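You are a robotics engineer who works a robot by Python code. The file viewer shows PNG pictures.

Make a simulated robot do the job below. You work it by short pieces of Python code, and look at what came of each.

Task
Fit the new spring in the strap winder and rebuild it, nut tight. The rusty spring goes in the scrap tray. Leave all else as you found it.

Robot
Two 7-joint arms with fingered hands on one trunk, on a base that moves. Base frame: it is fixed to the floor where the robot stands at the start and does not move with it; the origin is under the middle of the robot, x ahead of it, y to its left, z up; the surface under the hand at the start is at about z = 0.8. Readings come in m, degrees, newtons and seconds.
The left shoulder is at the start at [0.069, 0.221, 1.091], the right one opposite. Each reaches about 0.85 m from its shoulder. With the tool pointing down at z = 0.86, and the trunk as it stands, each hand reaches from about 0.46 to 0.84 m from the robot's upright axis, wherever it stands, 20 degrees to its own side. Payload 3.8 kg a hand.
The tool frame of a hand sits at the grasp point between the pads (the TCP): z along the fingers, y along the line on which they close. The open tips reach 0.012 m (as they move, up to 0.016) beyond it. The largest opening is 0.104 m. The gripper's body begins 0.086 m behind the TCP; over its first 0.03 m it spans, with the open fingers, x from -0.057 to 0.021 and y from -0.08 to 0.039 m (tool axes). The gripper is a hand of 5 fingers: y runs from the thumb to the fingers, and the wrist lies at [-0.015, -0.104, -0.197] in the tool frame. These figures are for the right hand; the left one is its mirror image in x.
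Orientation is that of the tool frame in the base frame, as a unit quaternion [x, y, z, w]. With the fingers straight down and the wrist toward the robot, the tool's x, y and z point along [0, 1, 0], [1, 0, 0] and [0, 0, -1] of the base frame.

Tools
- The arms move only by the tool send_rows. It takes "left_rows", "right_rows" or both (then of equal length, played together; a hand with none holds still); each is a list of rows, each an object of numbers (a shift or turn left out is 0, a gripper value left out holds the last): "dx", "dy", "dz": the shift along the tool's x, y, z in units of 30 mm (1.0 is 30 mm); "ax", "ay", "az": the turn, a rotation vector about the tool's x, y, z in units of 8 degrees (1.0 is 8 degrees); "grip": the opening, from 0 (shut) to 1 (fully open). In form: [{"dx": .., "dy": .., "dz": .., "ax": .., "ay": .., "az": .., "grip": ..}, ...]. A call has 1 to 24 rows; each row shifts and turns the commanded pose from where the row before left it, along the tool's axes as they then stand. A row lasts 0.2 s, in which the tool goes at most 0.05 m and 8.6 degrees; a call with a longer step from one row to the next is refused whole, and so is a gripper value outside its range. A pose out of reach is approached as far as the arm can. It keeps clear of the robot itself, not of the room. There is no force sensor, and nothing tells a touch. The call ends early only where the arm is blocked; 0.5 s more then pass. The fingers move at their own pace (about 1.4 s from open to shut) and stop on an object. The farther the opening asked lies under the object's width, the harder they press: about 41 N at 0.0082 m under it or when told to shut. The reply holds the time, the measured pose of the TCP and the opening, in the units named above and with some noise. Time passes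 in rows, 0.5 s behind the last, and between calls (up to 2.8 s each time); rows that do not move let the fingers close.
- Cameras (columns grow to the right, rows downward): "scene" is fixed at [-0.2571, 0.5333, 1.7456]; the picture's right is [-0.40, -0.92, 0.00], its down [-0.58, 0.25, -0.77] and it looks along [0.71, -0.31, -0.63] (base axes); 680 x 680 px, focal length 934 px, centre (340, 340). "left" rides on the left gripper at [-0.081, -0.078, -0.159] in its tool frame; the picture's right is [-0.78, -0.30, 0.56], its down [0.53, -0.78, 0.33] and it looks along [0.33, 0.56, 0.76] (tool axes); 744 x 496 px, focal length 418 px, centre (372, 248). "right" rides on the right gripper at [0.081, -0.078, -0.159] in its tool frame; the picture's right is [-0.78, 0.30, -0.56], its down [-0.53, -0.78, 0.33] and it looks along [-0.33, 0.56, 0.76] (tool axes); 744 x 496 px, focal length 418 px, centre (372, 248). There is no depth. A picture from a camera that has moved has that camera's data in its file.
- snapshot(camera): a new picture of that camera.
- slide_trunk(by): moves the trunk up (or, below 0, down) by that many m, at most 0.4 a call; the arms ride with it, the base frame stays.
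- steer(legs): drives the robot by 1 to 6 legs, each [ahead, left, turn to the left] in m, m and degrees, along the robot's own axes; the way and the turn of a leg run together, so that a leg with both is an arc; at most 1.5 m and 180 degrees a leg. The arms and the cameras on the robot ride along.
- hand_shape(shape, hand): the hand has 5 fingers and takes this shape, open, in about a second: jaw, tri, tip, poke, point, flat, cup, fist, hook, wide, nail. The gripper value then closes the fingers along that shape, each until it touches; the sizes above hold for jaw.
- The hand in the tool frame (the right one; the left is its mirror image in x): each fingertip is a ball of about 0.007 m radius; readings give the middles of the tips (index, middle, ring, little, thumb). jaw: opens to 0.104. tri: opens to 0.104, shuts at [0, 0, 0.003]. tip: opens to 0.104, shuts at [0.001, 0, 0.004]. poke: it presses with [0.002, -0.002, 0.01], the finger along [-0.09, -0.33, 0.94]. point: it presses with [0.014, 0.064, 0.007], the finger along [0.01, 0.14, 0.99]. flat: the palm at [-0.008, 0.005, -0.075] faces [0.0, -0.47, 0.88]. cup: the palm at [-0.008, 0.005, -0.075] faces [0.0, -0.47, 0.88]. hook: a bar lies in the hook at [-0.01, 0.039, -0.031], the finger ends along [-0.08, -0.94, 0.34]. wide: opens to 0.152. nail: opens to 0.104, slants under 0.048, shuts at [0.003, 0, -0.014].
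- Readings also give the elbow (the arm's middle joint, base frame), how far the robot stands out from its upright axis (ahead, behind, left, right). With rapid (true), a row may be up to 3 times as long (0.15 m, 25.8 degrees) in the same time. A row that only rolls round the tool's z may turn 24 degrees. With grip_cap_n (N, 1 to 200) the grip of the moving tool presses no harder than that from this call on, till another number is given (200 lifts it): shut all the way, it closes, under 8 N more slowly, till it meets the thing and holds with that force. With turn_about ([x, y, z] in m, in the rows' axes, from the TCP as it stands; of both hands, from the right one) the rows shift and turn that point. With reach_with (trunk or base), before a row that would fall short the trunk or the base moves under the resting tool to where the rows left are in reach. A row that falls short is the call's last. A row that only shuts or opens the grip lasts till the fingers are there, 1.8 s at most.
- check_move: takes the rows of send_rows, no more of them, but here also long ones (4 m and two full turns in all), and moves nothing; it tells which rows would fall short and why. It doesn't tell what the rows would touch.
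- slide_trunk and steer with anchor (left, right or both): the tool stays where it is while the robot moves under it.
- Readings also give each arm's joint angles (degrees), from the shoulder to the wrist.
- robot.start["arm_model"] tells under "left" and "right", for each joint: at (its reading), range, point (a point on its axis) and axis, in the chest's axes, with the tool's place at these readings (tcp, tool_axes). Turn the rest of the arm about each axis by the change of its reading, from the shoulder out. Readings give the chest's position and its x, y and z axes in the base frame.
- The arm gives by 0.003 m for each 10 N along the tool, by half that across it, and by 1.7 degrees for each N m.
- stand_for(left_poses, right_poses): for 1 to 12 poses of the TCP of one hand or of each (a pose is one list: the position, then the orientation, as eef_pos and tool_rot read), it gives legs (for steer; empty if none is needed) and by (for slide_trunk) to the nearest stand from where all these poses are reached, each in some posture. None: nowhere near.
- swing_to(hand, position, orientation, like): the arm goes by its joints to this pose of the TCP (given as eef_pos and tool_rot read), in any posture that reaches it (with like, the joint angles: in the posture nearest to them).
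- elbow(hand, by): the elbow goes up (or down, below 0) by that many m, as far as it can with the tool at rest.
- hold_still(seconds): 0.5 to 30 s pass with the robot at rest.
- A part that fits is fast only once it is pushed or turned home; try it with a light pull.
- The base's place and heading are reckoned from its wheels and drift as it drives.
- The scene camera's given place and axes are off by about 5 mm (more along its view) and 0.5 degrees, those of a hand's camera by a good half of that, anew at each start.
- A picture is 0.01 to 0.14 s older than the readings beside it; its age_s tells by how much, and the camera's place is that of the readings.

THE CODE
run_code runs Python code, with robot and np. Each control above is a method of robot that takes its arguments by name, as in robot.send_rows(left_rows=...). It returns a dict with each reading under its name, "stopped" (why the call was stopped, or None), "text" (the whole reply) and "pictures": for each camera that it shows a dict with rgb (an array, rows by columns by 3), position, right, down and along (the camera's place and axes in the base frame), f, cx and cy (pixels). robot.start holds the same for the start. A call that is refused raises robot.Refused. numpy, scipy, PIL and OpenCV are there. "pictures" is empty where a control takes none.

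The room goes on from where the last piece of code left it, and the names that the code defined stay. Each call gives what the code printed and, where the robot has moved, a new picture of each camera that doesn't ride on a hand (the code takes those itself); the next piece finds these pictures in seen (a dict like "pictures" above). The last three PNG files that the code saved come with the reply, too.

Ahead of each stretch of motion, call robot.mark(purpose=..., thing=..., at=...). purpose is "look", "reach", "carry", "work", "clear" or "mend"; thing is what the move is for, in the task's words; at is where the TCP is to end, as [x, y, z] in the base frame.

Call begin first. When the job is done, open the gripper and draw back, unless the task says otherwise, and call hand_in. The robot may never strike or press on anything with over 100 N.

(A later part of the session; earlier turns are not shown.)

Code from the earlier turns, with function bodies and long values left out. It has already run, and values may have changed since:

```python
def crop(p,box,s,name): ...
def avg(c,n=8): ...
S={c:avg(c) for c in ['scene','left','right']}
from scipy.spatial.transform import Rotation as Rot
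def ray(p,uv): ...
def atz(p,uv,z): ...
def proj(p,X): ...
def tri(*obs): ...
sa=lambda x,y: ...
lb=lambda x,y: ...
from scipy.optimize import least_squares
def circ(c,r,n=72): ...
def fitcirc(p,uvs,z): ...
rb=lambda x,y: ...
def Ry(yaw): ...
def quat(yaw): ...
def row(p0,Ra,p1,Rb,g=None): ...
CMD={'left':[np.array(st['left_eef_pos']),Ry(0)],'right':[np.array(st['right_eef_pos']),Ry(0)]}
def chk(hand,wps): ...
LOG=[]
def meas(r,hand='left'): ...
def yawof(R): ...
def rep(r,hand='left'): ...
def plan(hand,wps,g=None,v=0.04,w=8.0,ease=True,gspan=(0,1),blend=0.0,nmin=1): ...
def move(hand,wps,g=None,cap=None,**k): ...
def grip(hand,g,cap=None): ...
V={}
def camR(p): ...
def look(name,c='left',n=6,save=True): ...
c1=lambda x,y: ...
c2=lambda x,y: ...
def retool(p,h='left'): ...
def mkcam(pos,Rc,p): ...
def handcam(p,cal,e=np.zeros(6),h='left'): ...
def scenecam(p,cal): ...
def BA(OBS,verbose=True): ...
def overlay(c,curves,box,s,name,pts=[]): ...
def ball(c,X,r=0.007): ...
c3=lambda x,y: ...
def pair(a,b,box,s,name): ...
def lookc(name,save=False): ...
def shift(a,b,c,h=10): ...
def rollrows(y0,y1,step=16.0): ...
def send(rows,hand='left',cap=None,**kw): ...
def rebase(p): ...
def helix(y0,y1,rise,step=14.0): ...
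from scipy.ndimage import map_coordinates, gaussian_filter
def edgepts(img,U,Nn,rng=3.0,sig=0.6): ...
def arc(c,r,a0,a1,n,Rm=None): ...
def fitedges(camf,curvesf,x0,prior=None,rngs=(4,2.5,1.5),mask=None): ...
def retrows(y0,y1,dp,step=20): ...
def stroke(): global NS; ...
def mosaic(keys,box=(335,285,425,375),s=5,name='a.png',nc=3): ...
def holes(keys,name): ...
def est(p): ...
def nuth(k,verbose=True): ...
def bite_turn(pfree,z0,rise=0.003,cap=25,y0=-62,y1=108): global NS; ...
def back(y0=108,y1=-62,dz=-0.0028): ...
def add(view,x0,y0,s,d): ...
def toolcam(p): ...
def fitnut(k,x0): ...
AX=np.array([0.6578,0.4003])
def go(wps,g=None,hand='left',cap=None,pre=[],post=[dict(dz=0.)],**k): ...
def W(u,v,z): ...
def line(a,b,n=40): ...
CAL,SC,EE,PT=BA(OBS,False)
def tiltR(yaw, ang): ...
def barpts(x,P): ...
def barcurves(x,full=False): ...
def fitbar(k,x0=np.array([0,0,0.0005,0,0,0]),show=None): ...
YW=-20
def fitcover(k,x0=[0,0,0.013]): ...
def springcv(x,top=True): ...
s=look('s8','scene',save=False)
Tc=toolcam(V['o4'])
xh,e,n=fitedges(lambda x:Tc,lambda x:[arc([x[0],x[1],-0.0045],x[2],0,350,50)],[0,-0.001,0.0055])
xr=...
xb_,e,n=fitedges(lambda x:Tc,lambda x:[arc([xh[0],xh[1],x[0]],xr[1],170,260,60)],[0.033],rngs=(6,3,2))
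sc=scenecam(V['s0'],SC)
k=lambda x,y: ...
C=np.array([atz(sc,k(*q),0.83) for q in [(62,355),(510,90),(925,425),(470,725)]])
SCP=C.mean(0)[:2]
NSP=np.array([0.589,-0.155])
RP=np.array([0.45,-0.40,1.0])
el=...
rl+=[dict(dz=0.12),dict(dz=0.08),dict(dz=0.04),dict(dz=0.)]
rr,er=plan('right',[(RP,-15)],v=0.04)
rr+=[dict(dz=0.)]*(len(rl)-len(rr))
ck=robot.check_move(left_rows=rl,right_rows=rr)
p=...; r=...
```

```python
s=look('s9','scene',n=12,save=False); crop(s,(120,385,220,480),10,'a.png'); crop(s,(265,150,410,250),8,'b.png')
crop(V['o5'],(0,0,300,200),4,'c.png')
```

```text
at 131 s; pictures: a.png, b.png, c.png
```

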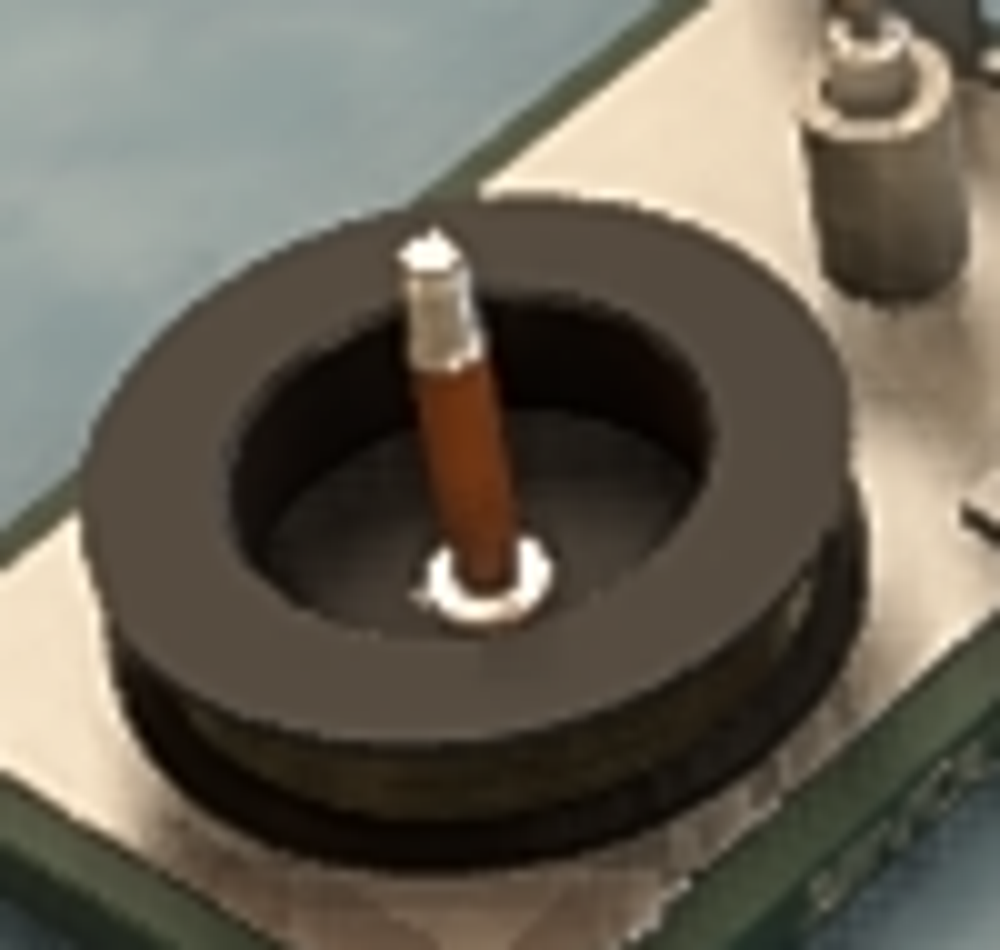

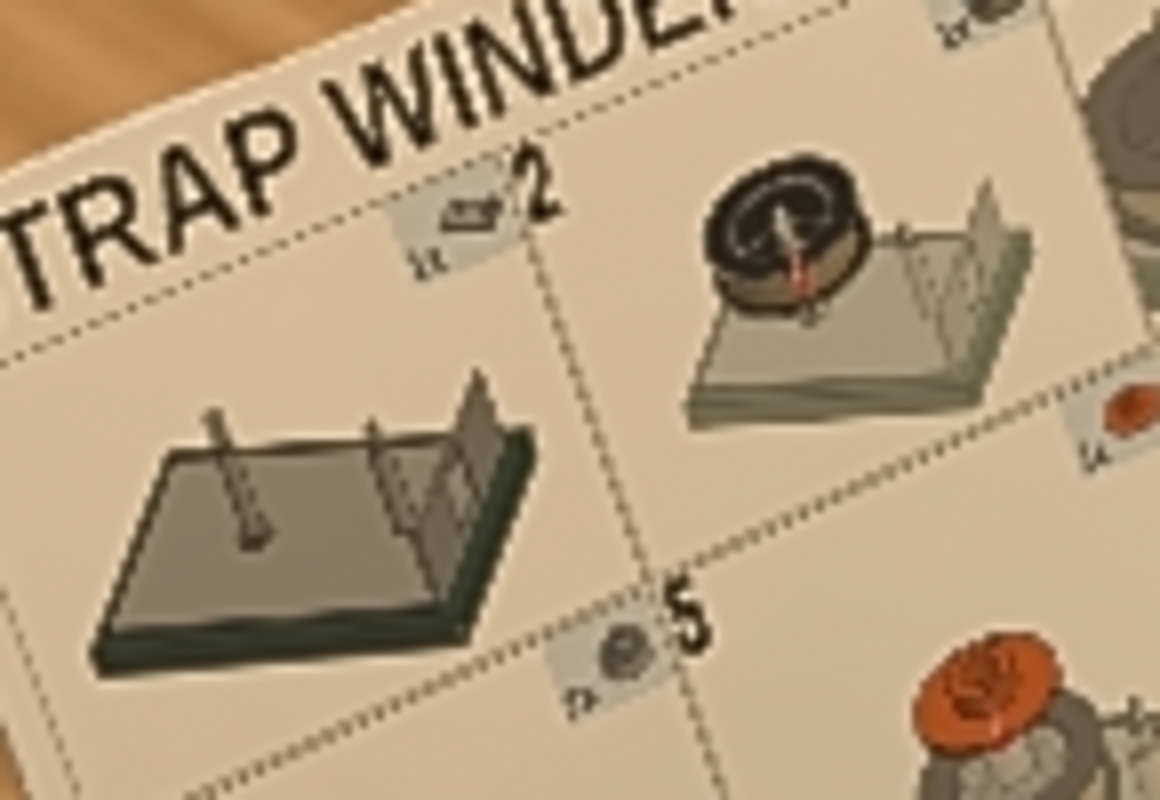

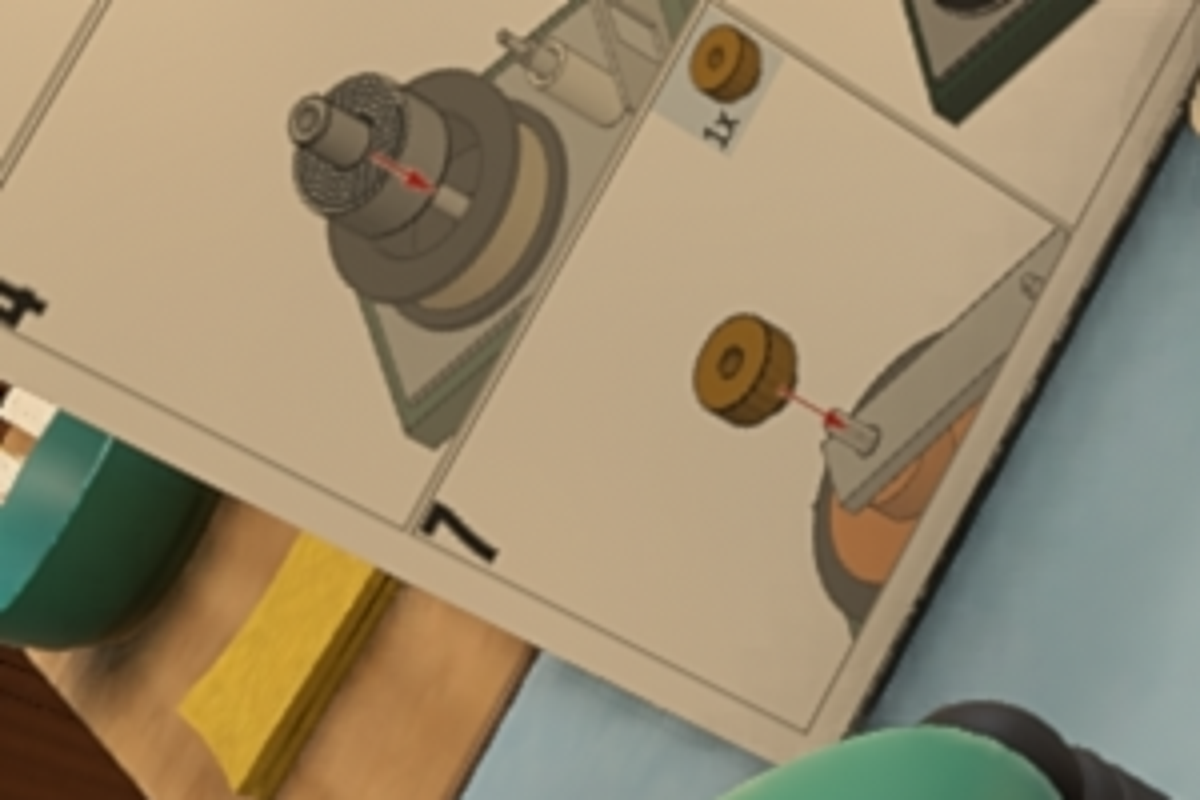

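```python
robot.mark(purpose='clear',thing='rusty spring',at=[*SCP,0.89])
r=send([dict(dz=0.035),dict(grip=0.38),dict(dz=0.)])
p=lookc('o6'); p['tp']=est(p)
robot.mark(purpose='reach',thing='new spring',at=[*NSP,0.836])
YN=-30
r=go([([*SCP,0.885],-20),([0.54,-0.04,0.90],-25),([*NSP,0.89],YN),([*NSP,0.872],YN)],g=0.42,blend=0.8,v=0.035,post=[dict(dz=0.),dict(dz=0.)])
p=lookc('p1',True); p['tp']=est(p)
c=handcam(p,CAL)
print(tri((c,(400,345)),(sc,(505+478/12,335+232/12))))
overlay(c,[circ([*NSP,0.841],0.0055),circ([*NSP,0.8215],0.032)],(330,260,510,430),6,'a.png')
mosaic(['o5','o6'],box=(320,260,480,420),s=4,nc=2,name='b.png')
```

```text
t 133.5 stop None pos [0.4816 0.0998 0.8374] yaw -20.0 err mm [-0.   0.5  0.7] rot err [0.19 0.13 0.05] w 0.0417
o6 cam-derived tool [0.4796 0.0994 0.8361] yaw -19.91
t 136.3 stop None pos [ 0.5901 -0.1571  0.8728] yaw -30.0 err mm [ 1.1 -2.1  0.8] rot err [-0.06  0.1   0.  ] w 0.0441
p1 cam-derived tool [ 0.5885 -0.1573  0.8732] yaw -29.94
(array([ 0.5884, -0.1539,  0.8444]), [0.0003, 0.0003])
at 136 s; pictures: scene, p1.png, a.png, b.png
```

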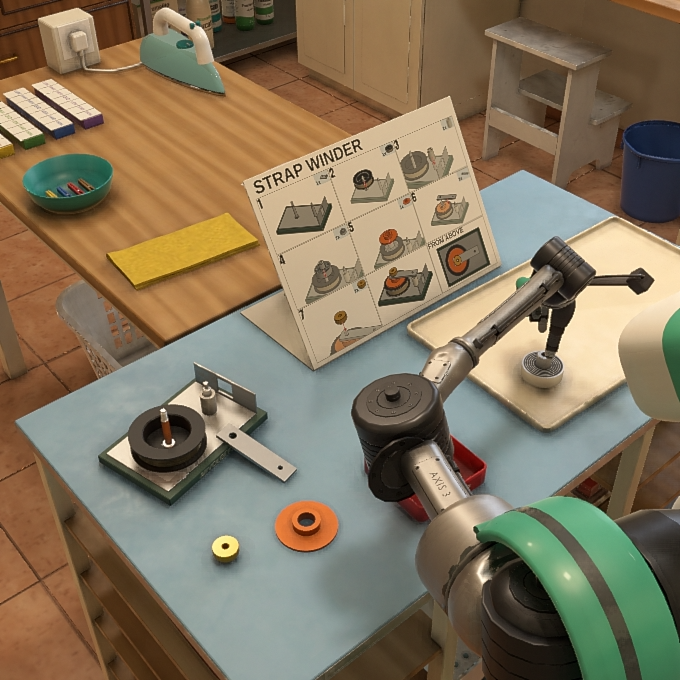

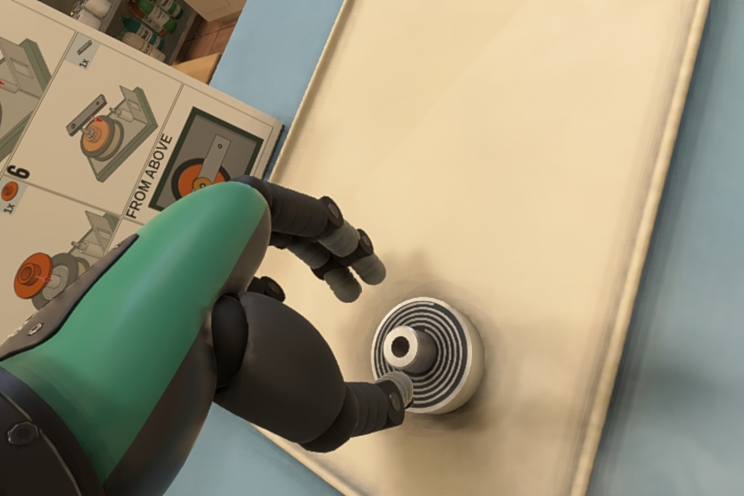

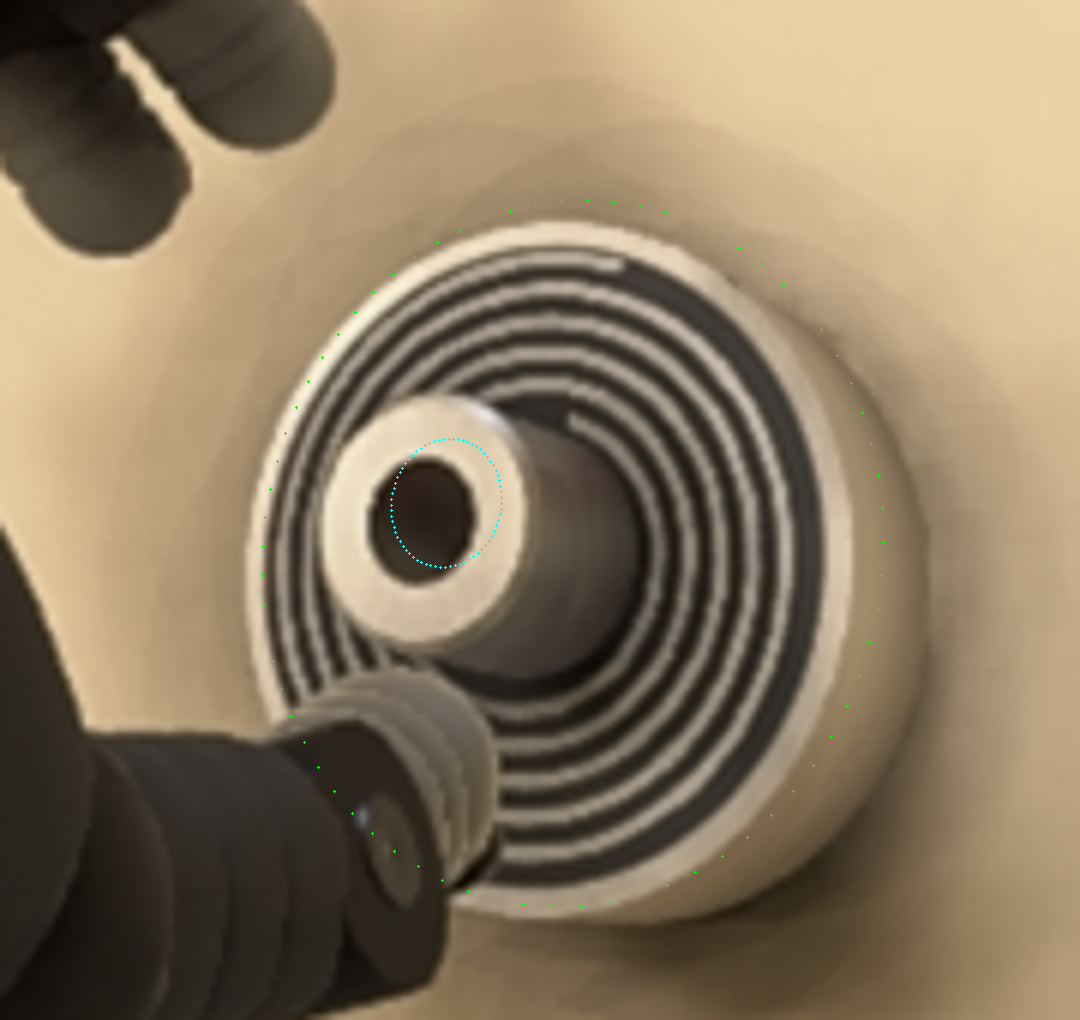

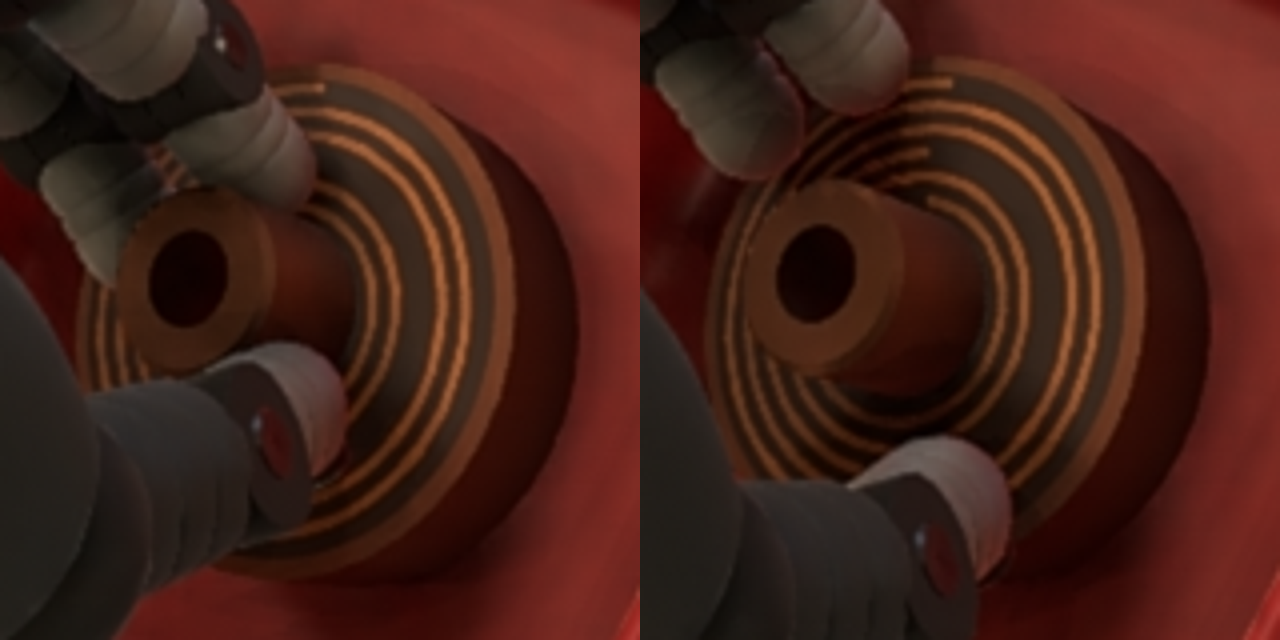

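```python
def spr_arcs(c0,Rm,dn,rim,dz,hb,rb=0.0055,held=True):
    # Rm: tool-like axes (z down along spring axis)
    a=[arc(c0,rb,0,350,50,Rm),arc(c0+Rm[:,2]*dz,rim,128 if held else 60,250,60,Rm),arc(c0+Rm[:,2]*dz,rim,5,25,10,Rm),arc(c0+Rm[:,2]*hb,rim,175,258,50,Rm)]
    return a
I3=np.eye(3)
for k,z in [('o4',-0.0045),('o6',-0.0065)]:
    Tc=toolcam(V[k])
    x,e,n=fitedges(lambda x:Tc,lambda x:spr_arcs(np.array([x[0],x[1],z]),I3,0,x[2],x[3],x[4],x[5],k=='o4'),[0.0002,-0.0007,0.0318,0.0192,0.037,0.0055],rngs=(3,2,1.5)); print(k,(x*1000).round(2),e,n)
Tc=toolcam(V['p1'])
for z in [0.028,0.030,0.032]:
    X=V['p1']['tR'].T@(atz(handcam(V['p1'],CAL),(400.3,346.7),V['p1']['tp'][2]-z)-V['p1']['tp'])
    x,e,n=fitedges(lambda x:Tc,lambda x:spr_arcs(np.array([x[0],x[1],z]),I3,0,x[2],x[3],x[4],x[5],False),[X[0],X[1],0.0318,0.0192,0.037,0.0055],rngs=(2,1.5,1.5)); print('p1',z,(x*1000).round(2),e,n, V['p1']['tp']+V['p1']['tR']@[x[0],x[1],z])
overlay(Tc,spr_arcs(np.array([x[0],x[1],z]),I3,0,x[2],x[3],x[4],x[5],False),(330,260,510,430),6,'a.png')
```

```text
o4 [ 0.33 -0.77 31.31 18.69 36.9   5.48] 0.2560918197957982 [50, 47, 8, 46]
o6 [ 0.53 -1.18 31.24 19.5  38.05  5.45] 0.06505664193719637 [50, 48, 8, 49]
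p1 0.028 [ 2.67 -3.17 30.92 19.23 37.66  5.33] 0.1114473774237588 [50, 60, 10, 48] [ 0.5878 -0.1532  0.845 ]
p1 0.03 [ 3.6  -2.36 31.25 19.43 38.02  5.39] 0.111721699874384 [50, 60, 10, 49] [ 0.589  -0.1528  0.843 ]
p1 0.032 [ 4.52 -1.55 31.58 19.64 38.46  5.44] 0.11141816885083605 [50, 60, 10, 48] [ 0.5902 -0.1524  0.841 ]
at 136 s; pictures: a.png
```

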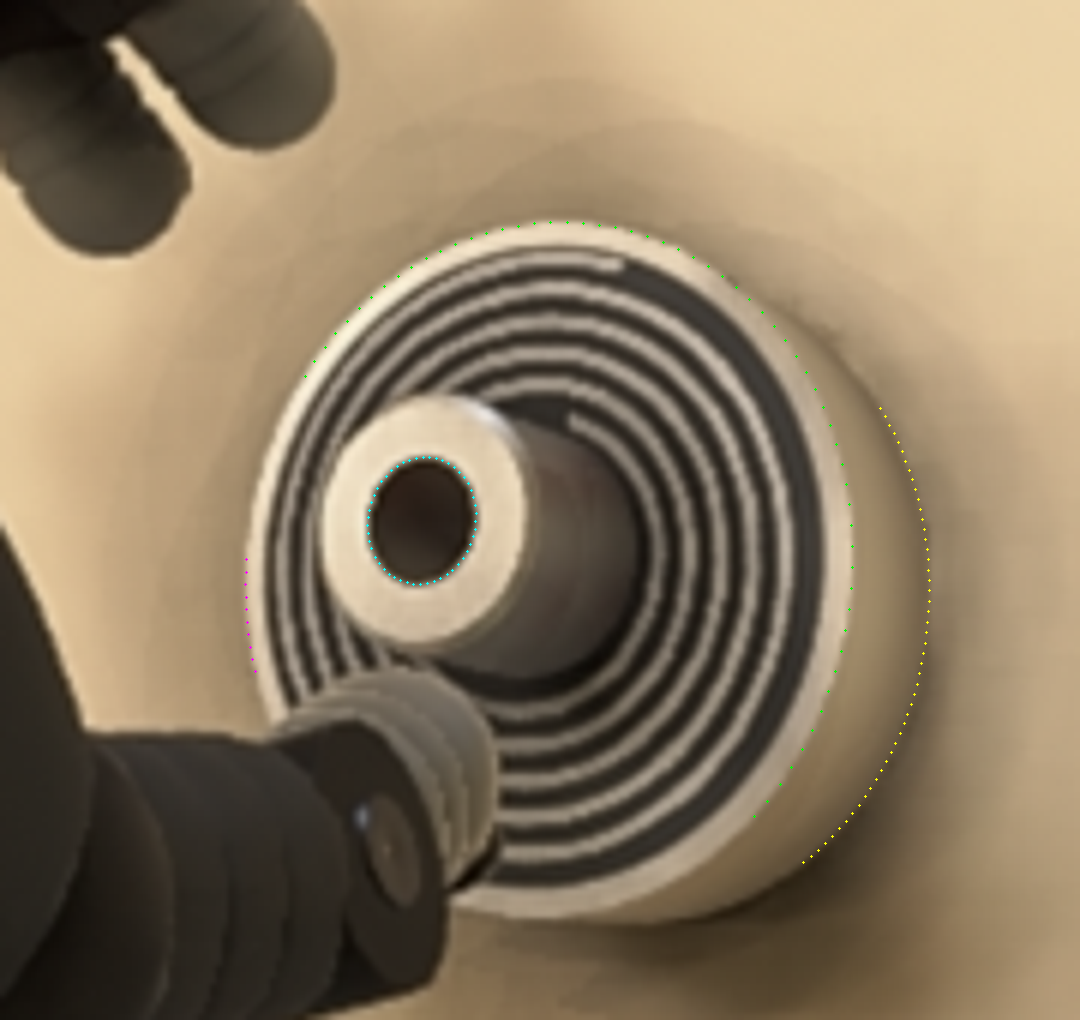

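```python
def fitspring(k,x0,held=True,tilt=True,show=None):
    Tc=toolcam(V[k])
    cv=lambda x:spr_arcs(x[:3],Rot.from_rotvec([x[3],x[4],0]).as_matrix(),0,0.03125,0.01945,0.038,0.00543,held)
    x,e,n=fitedges(lambda x:Tc,cv,list(x0)+[0,0],prior=lambda x:x[3:]/(0.05 if tilt else 0.002),rngs=(3,2,1.5,1.5))
    Rm=Rot.from_rotvec([x[3],x[4],0]).as_matrix(); bot=x[:3]+Rm[:,2]*0.038
    print(k,'top',(x[:3]*1000).round(2),'tilt',np.degrees(x[3:]).round(2),'bottom',(bot*1000).round(2),round(e,2),n)
    if show: overlay(Tc,cv(x),(320,260,480,420),7,show)
    return x,bot
def borecentre(k,z,box=(350,310,390,345)):
    g=gaussian_filter(V[k]['rgb'].astype(float).mean(-1),3)[box[1]:box[3],box[0]:box[2]]; j=np.unravel_index(g.argmin(),g.shape)
    return atz(toolcam(V[k]),(box[0]+j[1]+0.5,box[1]+j[0]+0.5),z)
rebase(CMD['left'][0]+[0.0002,-0.001,0.0003])
r=go([([0.5896,-0.1531,0.8375],YN)],g=0.36,v=0.014,post=[dict(dz=0.),dict(dz=0.)])
p=lookc('p2'); p['tp']=est(p)
x,b=fitspring('p2',borecentre('p2',-0.0055),tilt=False,show='a.png')
```

```text
t 137.7 stop None pos [ 0.5913 -0.1534  0.8364] yaw -29.8 err mm [ 1.7 -0.3 -1.1] rot err [-0.06  0.1   0.16] w 0.0353
p2 cam-derived tool [ 0.5901 -0.1536  0.8377] yaw -29.95
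p2 top [ 0.76 -1.95 -5.07] tilt [-0.04 -0.91] bottom [ 0.15 -1.93 32.92] 0.15 [50, 39, 0, 43]
at 138 s; pictures: scene, a.png
```

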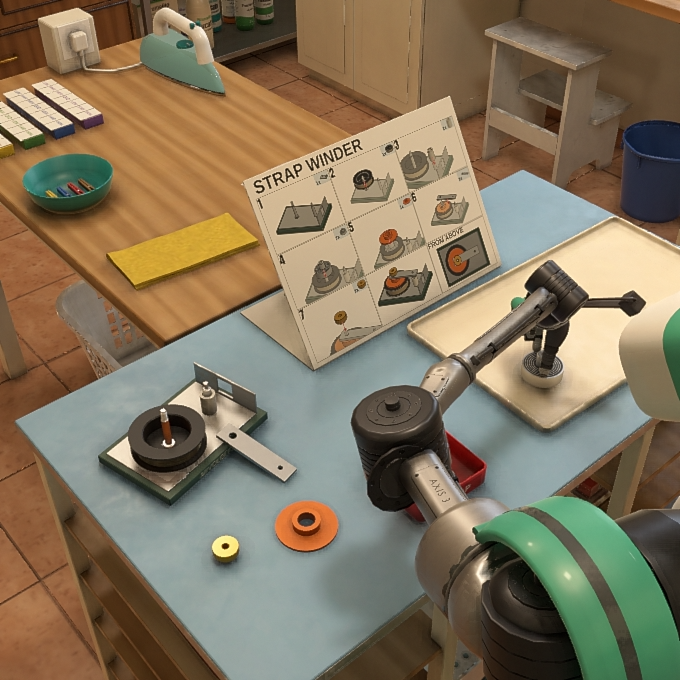

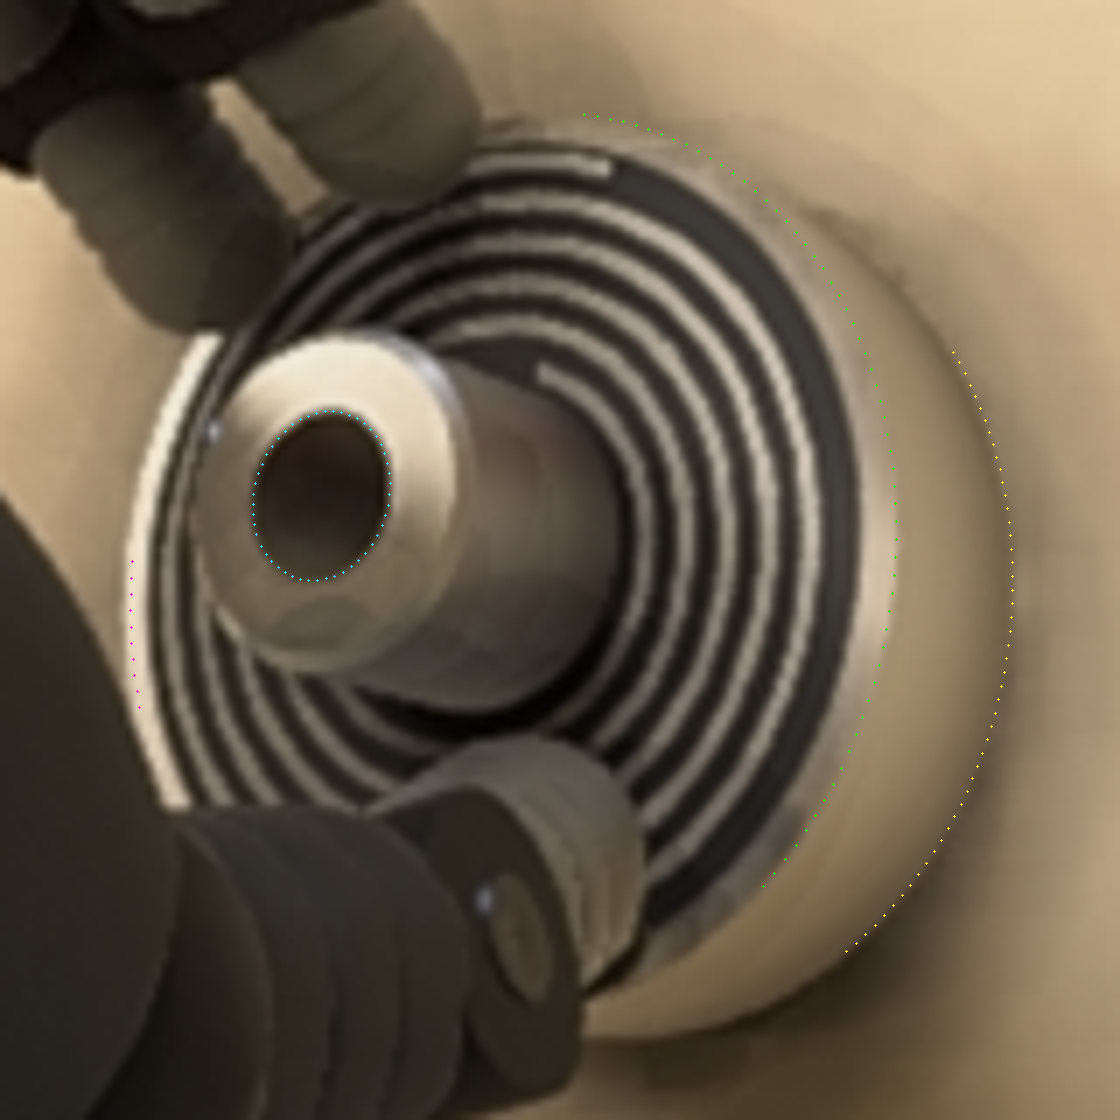

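```python
r=send([dict(dy=-0.04,grip=0.25),dict(grip=0.),dict(dz=0.),dict(dz=0.)],cap=15); print(r['left_fingertips'])
p=lookc('p3'); p['tp']=est(p)
robot.mark(purpose='carry',thing='new spring',at=[*AX,0.857])
P0=CMD['left'][0].copy()
r=go([(P0+[0,0,0.05],YN),([0.59,0.0,0.935],-27),([0.62,0.28,0.94],-22),([*AX,0.94],YW),([*AX,0.926],YW)],pre=[dict(dz=-0.15)],blend=1.0,v=0.04,post=[dict(dz=0.),dict(dz=0.),dict(dz=0.)]); print(r['left_fingertips'])
p=lookc('p4',True); p['tp']=est(p)
mosaic(['o4','p4'],box=(290,220,540,450),s=2.8,nc=2)
```

```text
t 139.6 stop None pos [ 0.5889 -0.1521  0.8373] yaw -30.0 err mm [ 0.3  0.4 -0.2] rot err [-0.06  0.1   0.  ] w 0.0133
[[-0.0089, 0.0119, 0.0037], [0.0081, 0.0123, 0.0037], [0.026, -0.008, -0.0607], [0.036, -0.0071, -0.0662], [-0.0005, -0.0172, 0.0029]]
p3 cam-derived tool [ 0.5884 -0.152   0.8374] yaw -29.97
t 143.9 stop None pos [0.6586 0.4013 0.9234] yaw -20.1 err mm [ 0.8  1.  -2.6] rot err [ 0.13 -0.19 -0.11] w 0.0118
[[-0.0087, 0.0122, 0.0052], [0.0086, 0.0113, 0.0032], [0.0251, -0.0054, -0.0644], [0.037, -0.0059, -0.0701], [0.0008, -0.0156, 0.0025]]
p4 cam-derived tool [0.6596 0.4023 0.9237] yaw -20.04
at 144 s; pictures: scene, p4.png, a.png
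```

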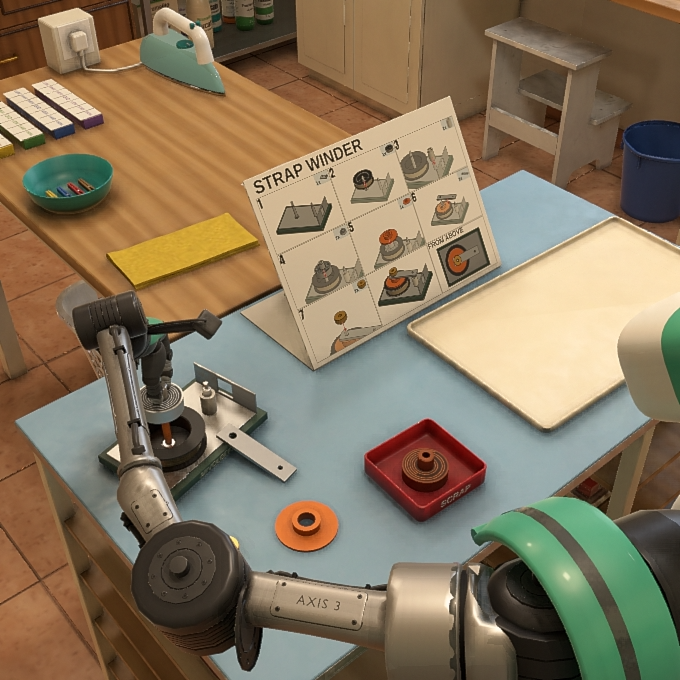

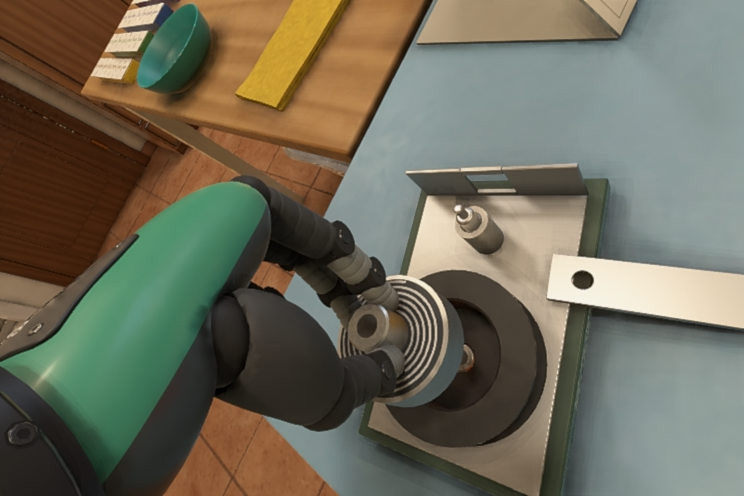

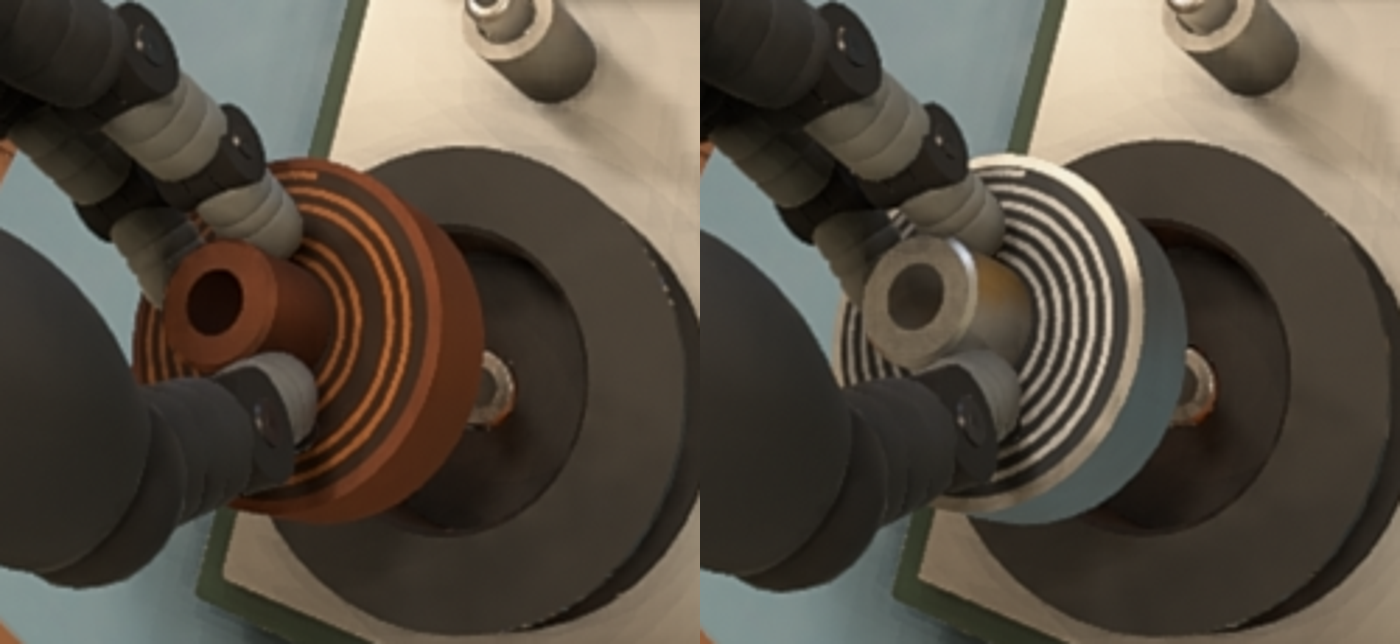

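```python
def fitedges(camf,curvesf,x0,prior=None,rngs=(4,2.5,1.5),mask=None):
    x=np.array(x0,float)
    for rng in rngs:
        c=camf(x); T=[]
        for cv in curvesf(x):
            Uu=proj(c,cv); tg=np.gradient(Uu,axis=0); Nn=np.stack([-tg[:,1],tg[:,0]],-1); Nn/=np.linalg.norm(Nn,axis=1)[:,None]
            E,ok,gm=edgepts(c['rgb'],Uu,Nn,rng); ok&=(Uu[:,0]>3)&(Uu[:,0]<c['rgb'].shape[1]-3)&(Uu[:,1]>3)&(Uu[:,1]<c['rgb'].shape[0]-3)
            T.append((E,Nn,ok))
        def fe(x):
            c=camf(x); return np.concatenate([(((proj(c,cv)-E)*Nn).sum(1))[ok] for cv,(E,Nn,ok) in zip(curvesf(x),T)])
        w=np.ones(len(fe(x)))
        for sg in [2.0,1.0,0.5,0.4]:
            s=least_squares(lambda x:np.r_[fe(x)*w/0.5,prior(x) if prior else []],x,x_scale=0.001); x=s.x
            w=1/np.sqrt(1+(fe(x)/sg)**2)
    return x,np.median(np.abs(fe(x))),[int(t[2].sum()) for t in T]
def drumfit(k,r=0.0523,arcs=[(75,135),(205,275),(135,170)],show=None):
    p=V[k]; Tc=toolcam(p); Rm=p['tR'].T@Ry(yawof(p['tR']))
    x0=p['tR'].T@(np.r_[AX,0.8452]-p['tp'])
    cv=lambda x:[arc(x[:3],r,a,b,40,Rm) for a,b in arcs]
    x,e,n=fitedges(lambda x:Tc,cv,x0,rngs=(4,2,1.5))
    if show: overlay(Tc,cv(x),(280,220,560,470),4,show)
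    print(k,'drum centre',(x*1000).round(2),'pred',(x0*1000).round(2),round(e,2),n); return x,Rm[:,2]
def axis_at(k,ztool,**kw):
    x,d=drumfit(k,**kw); return x+d*(ztool-x[2])/d[2]
AR=[(120,165),(235,290)]
for k in ['o1','o2','o3','o4']: print('  axis at z=0',(axis_at(k,0,arcs=AR)*1000).round(2))
a=axis_at('p4',0.033,arcs=AR,show='b.png'); print(a*1000)
for k in ['o2','o3','o4']: fitspring(k,[0.0003,-0.0008,-0.0045])
fitspring('p3',[0.0003,-0.0008,-0.0055]); x,b=fitspring('p4',[0.0003,-0.0005,-0.0055],show='a.png')
```

```text
o1 drum centre [ 0.04 -1.71 52.19] pred [-0.2  -1.9  50.28] 0.29 [40, 38]
  axis at z=0 [ 0.07 -1.91  0.  ]
o2 drum centre [ 0.39 -0.93 14.25] pred [-0.13 -0.6  11.54] 0.38 [40, 39]
  axis at z=0 [ 0.41 -1.01  0.  ]
o3 drum centre [ 0.37 -0.74 14.22] pred [-0.15 -0.36 11.63] 0.33 [40, 36]
  axis at z=0 [ 0.39 -0.82  0.  ]
o4 drum centre [ 0.59  0.72 84.32] pred [ 0.81  0.63 83.86] 0.19 [40, 36]
  axis at z=0 [0.69 0.2  0.  ]
p4 drum centre [-1.28 -0.11 79.79] pred [-2.27 -0.72 78.35] 0.19 [40, 39]
[-1.0381 -0.1108 33.    ]
o2 top [ 0.9  -1.15 -3.92] tilt [-0.68 -0.06] bottom [ 0.86 -0.7  34.07] 0.09 [38, 60, 10, 0]
o3 top [ 0.8  -0.01 -3.65] tilt [0.58 0.7 ] bottom [ 1.26 -0.39 34.35] 0.09 [30, 60, 10, 0]
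o4 top [ 0.7  -0.23 -3.61] tilt [1.17 1.66] bottom [ 1.8  -1.01 34.37] 0.09 [50, 59, 9, 47]
p3 top [ 0.39 -1.19 -5.35] tilt [-0.1  -0.34] bottom [ 0.17 -1.12 32.65] 0.2 [50, 46, 10, 49]
p4 top [-0.54 -0.09 -5.04] tilt [2.38 1.97] bottom [ 0.76 -1.67 32.9 ] 0.1 [50, 60, 3, 48]
at 144 s; pictures: b.png, a.png
```

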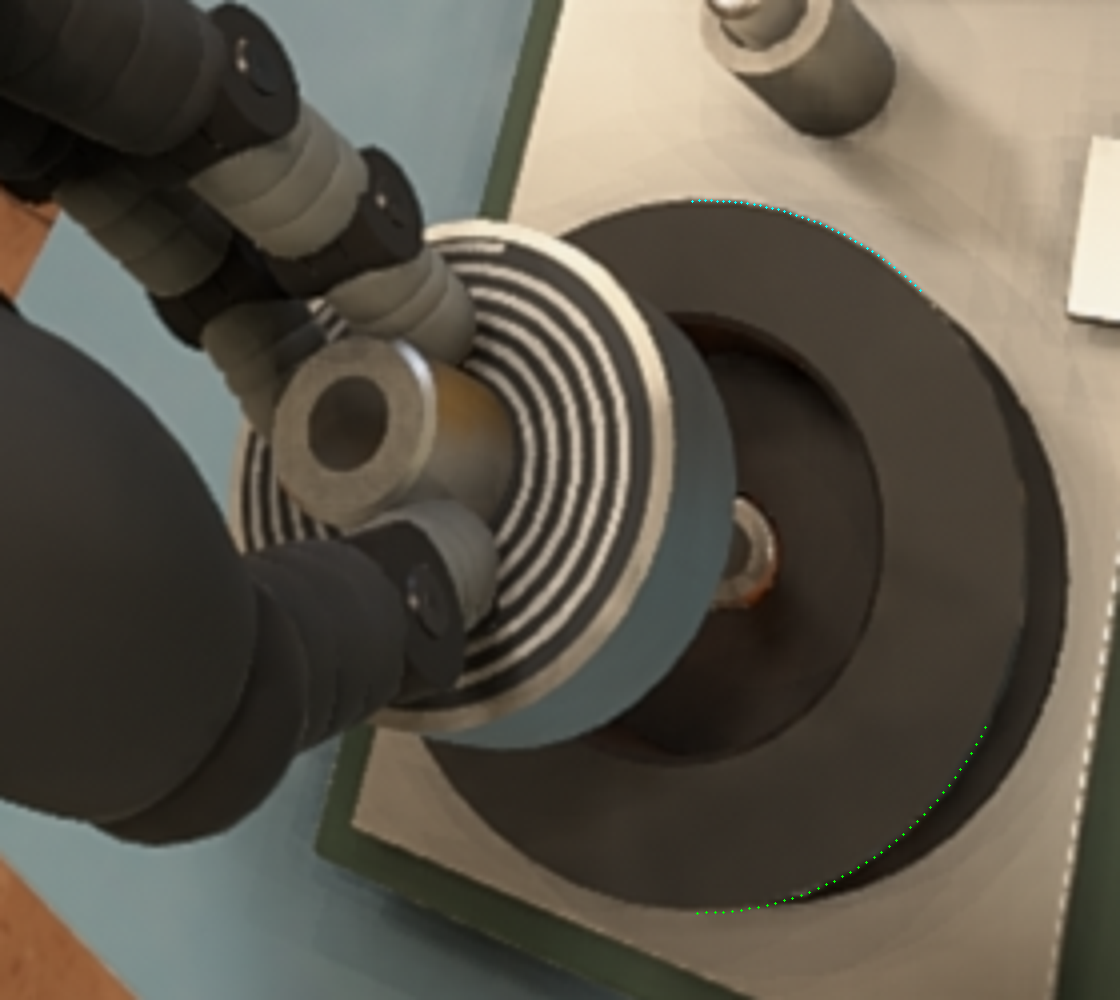

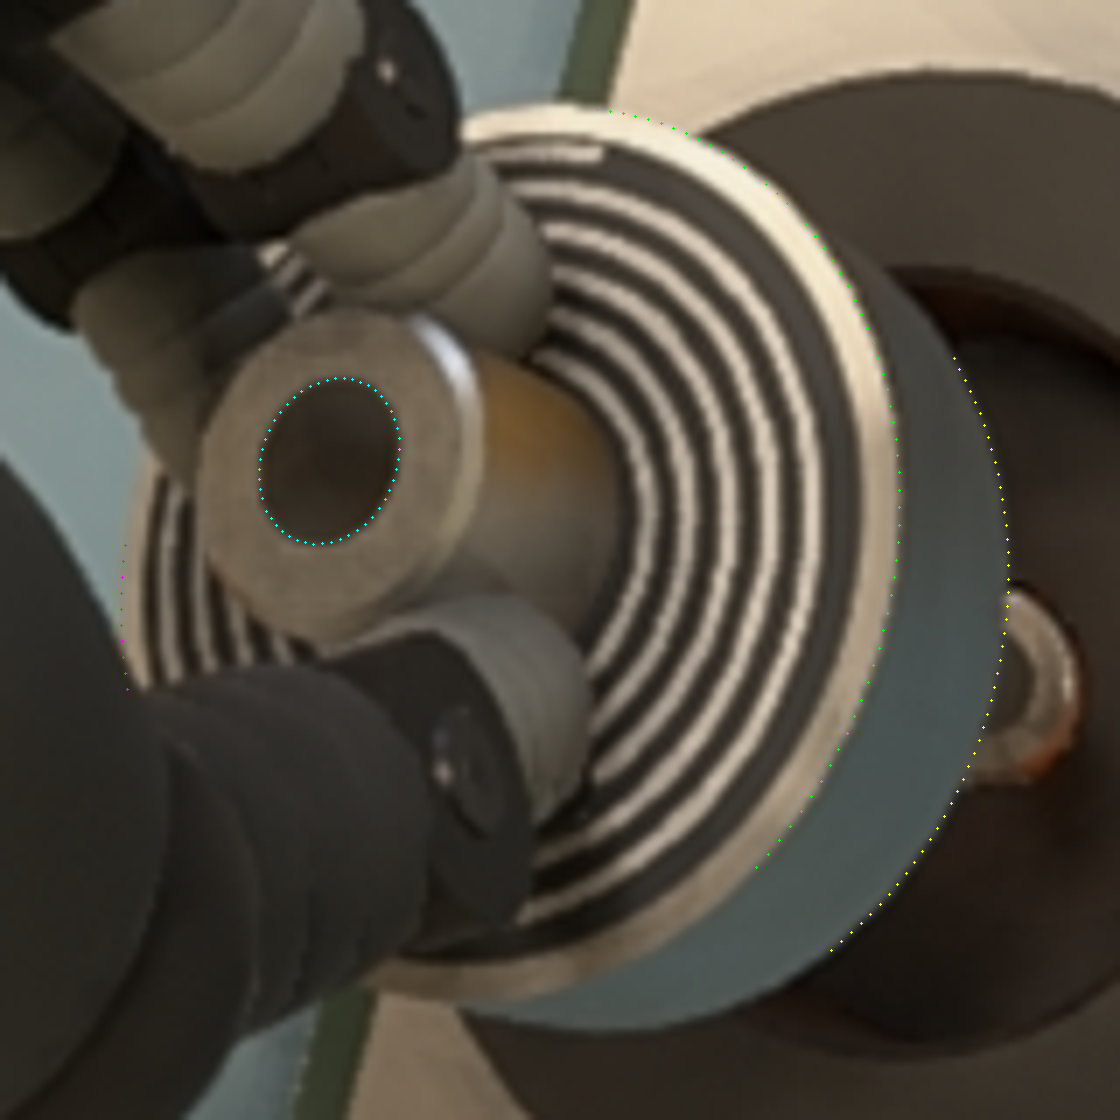

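```python
def adjust(pt,dpt,rv):
    """row that moves tool-frame point pt by dpt (tool axes) and turns by rv degrees about it"""
    Rm=Rot.from_rotvec(rv,degrees=True).as_matrix(); d=np.array(pt)+dpt-Rm@pt
    return dict(dx=float(d[0]/0.03),dy=float(d[1]/0.03),dz=float(d[2]/0.03),ax=float(rv[0]/8),ay=float(rv[1]/8),az=float(rv[2]/8))
Z=dict(dz=0.)
r=send([adjust(b,np.array([-0.0015,0.0016,0.003]),[-2.1,-1.8,0]),Z,Z,Z])
p=lookc('p5'); p['tp']=(p['tp_raw']+np.array(r['left_eef_pos']))/2
def drumfit(k,r=0.0523,arcs=AR,show=None):
    p=V[k]; Tc=toolcam(p); Rm=p['tR'].T@Ry(yawof(p['tR']))
    x0=p['tR'].T@(np.r_[AX,0.844]-p['tp'])
    cv=lambda x:[arc(x[:3],r,a,b,40,Rm) for a,b in arcs]
    x,e,n=fitedges(lambda x:Tc,cv,x0,rngs=(4,2,1.5))
    if show: overlay(Tc,cv(x),(280,220,560,470),4,show)
    print(k,'drum centre',(x*1000).round(2),'pred',(x0*1000).round(2),round(e,2),n); return x,Rm[:,2]
x,b=fitspring('p5',[-0.0005,0,-0.005],show='a.png')
print('axis at bottom',axis_at('p5',b[2])*1000,'axis at top',axis_at('p5',x[2])*1000)
```

```text
t 144.8 stop None pos [0.6586 0.4012 0.9216] yaw -20.0 err mm [ 0.6  1.5 -1.4] rot err [-0.04  0.06 -0.05] w 0.0118
p5 cam-derived tool [0.6586 0.4007 0.9202] yaw -19.97
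p5 top [-0.46 -0.04 -4.9 ] tilt [2.54 2.02] bottom [ 0.89 -1.73 33.04] 0.1 [50, 60, 3, 47]
p5 drum centre [ 2.02 -3.04 76.07] pred [ 1.47 -3.13 76.85] 0.12 [40, 32]
p5 drum centre [ 2.02 -3.04 76.07] pred [ 1.47 -3.13 76.85] 0.12 [40, 32]
axis at bottom [ 0.708  -1.5836 33.0434] axis at top [-0.4452 -0.3031 -4.8955]
at 145 s; pictures: scene, a.png
```

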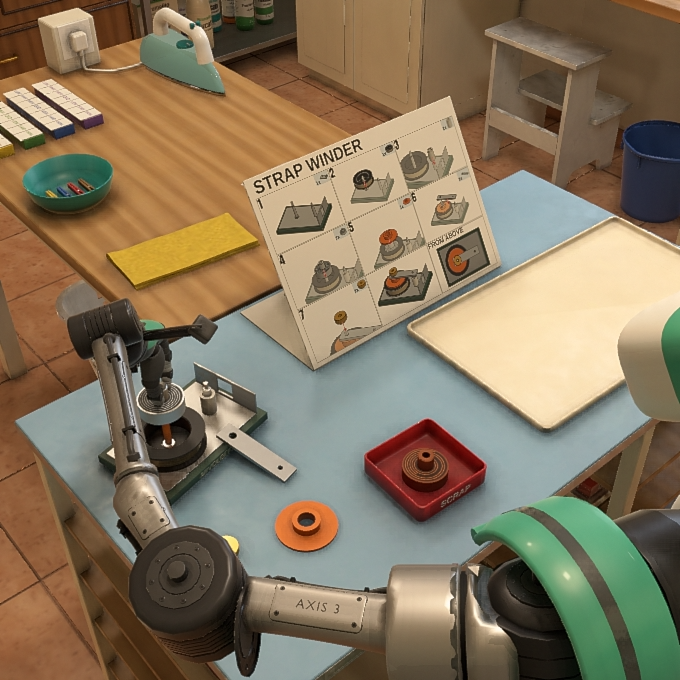

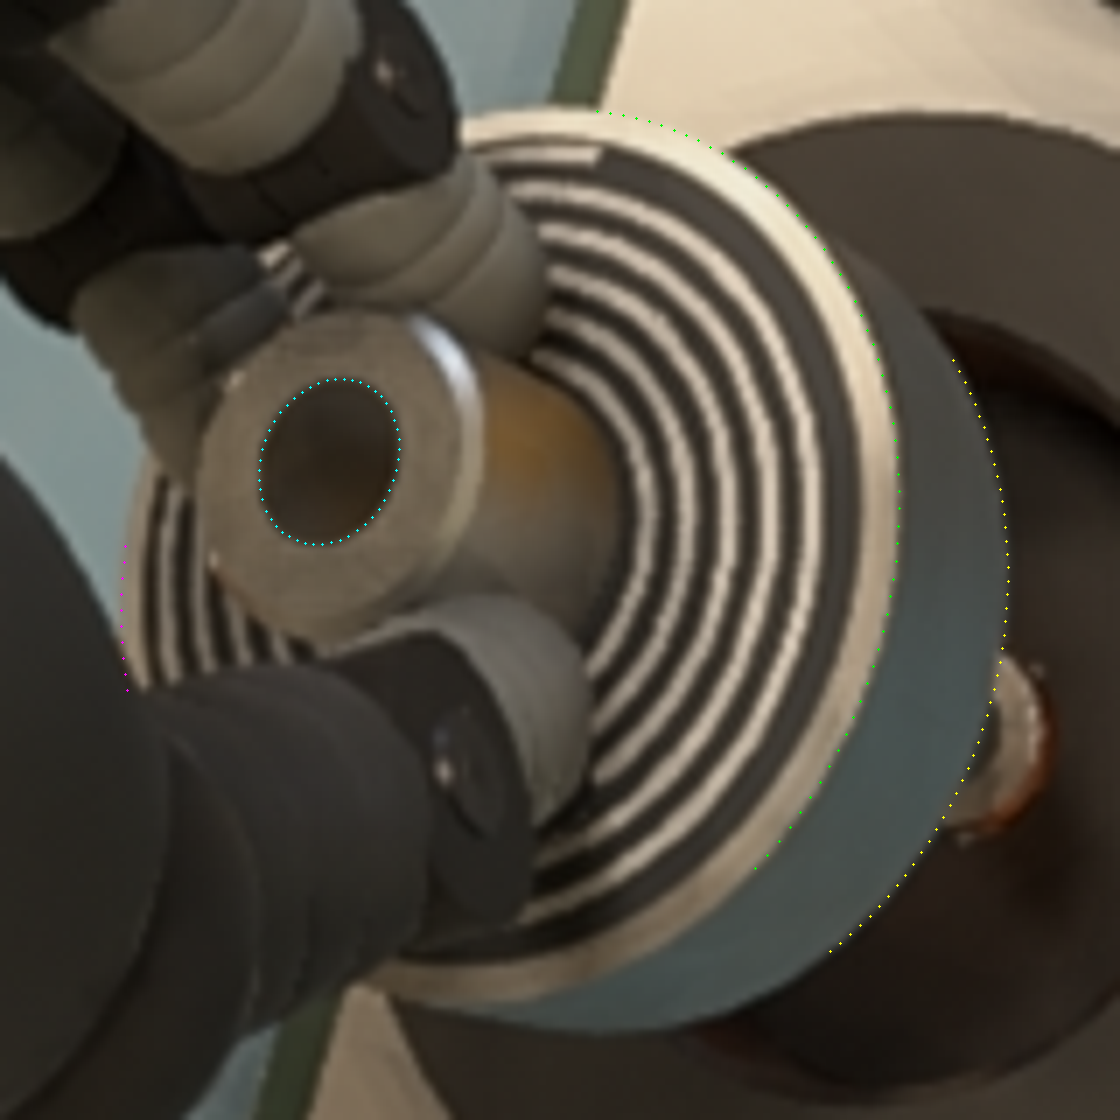

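```python
def down(steps,post=[Z]):
    R=CMD['left'][1]; rows=[]
    for s_ in steps:
        d=R.T@np.array([0,0,-s_])/0.03; rows.append(dict(dx=float(d[0]),dy=float(d[1]),dz=float(d[2])))
    return send(rows+list(post))
robot.mark(purpose='work',thing='new spring',at=[*AX,0.8565])
r=down([0.002,0.003,0.004,0.005,0.006,0.006,0.004],[Z,Z]); print(r['left_fingertips'])
p=lookc('p6'); p['tp']=est(p)
x,b=fitspring('p6',[-0.0005,0,-0.005],show='a.png')
print('axis at bottom',axis_at('p6',b[2])*1000,'axis at top',axis_at('p6',x[2])*1000)
```

```text
t 146.7 stop None pos [0.6593 0.4012 0.892 ] yaw -20.0 err mm [ 1.3  1.5 -1. ] rot err [-0.04  0.06 -0.05] w 0.0108
[[-0.0087, 0.0122, 0.0052], [0.009, 0.0118, 0.0038], [0.0251, -0.0054, -0.0644], [0.037, -0.0059, -0.0701], [0.0008, -0.0156, 0.0025]]
p6 cam-derived tool [0.6588 0.4018 0.8927] yaw -19.95
p6 top [-0.31 -0.2  -5.12] tilt [2.34 1.01] bottom [ 0.36 -1.76 32.84] 0.12 [50, 60, 5, 50]
p6 drum centre [ 0.7  -2.04 47.68] pred [-0.18 -2.42 48.32] 0.2 [40, 32]
p6 drum centre [ 0.7  -2.04 47.68] pred [-0.18 -2.42 48.32] 0.2 [40, 32]
axis at bottom [ 0.2785 -1.5398 32.8445] axis at top [-0.801  -0.2499 -5.118 ]
at 147 s; pictures: scene, a.png
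```

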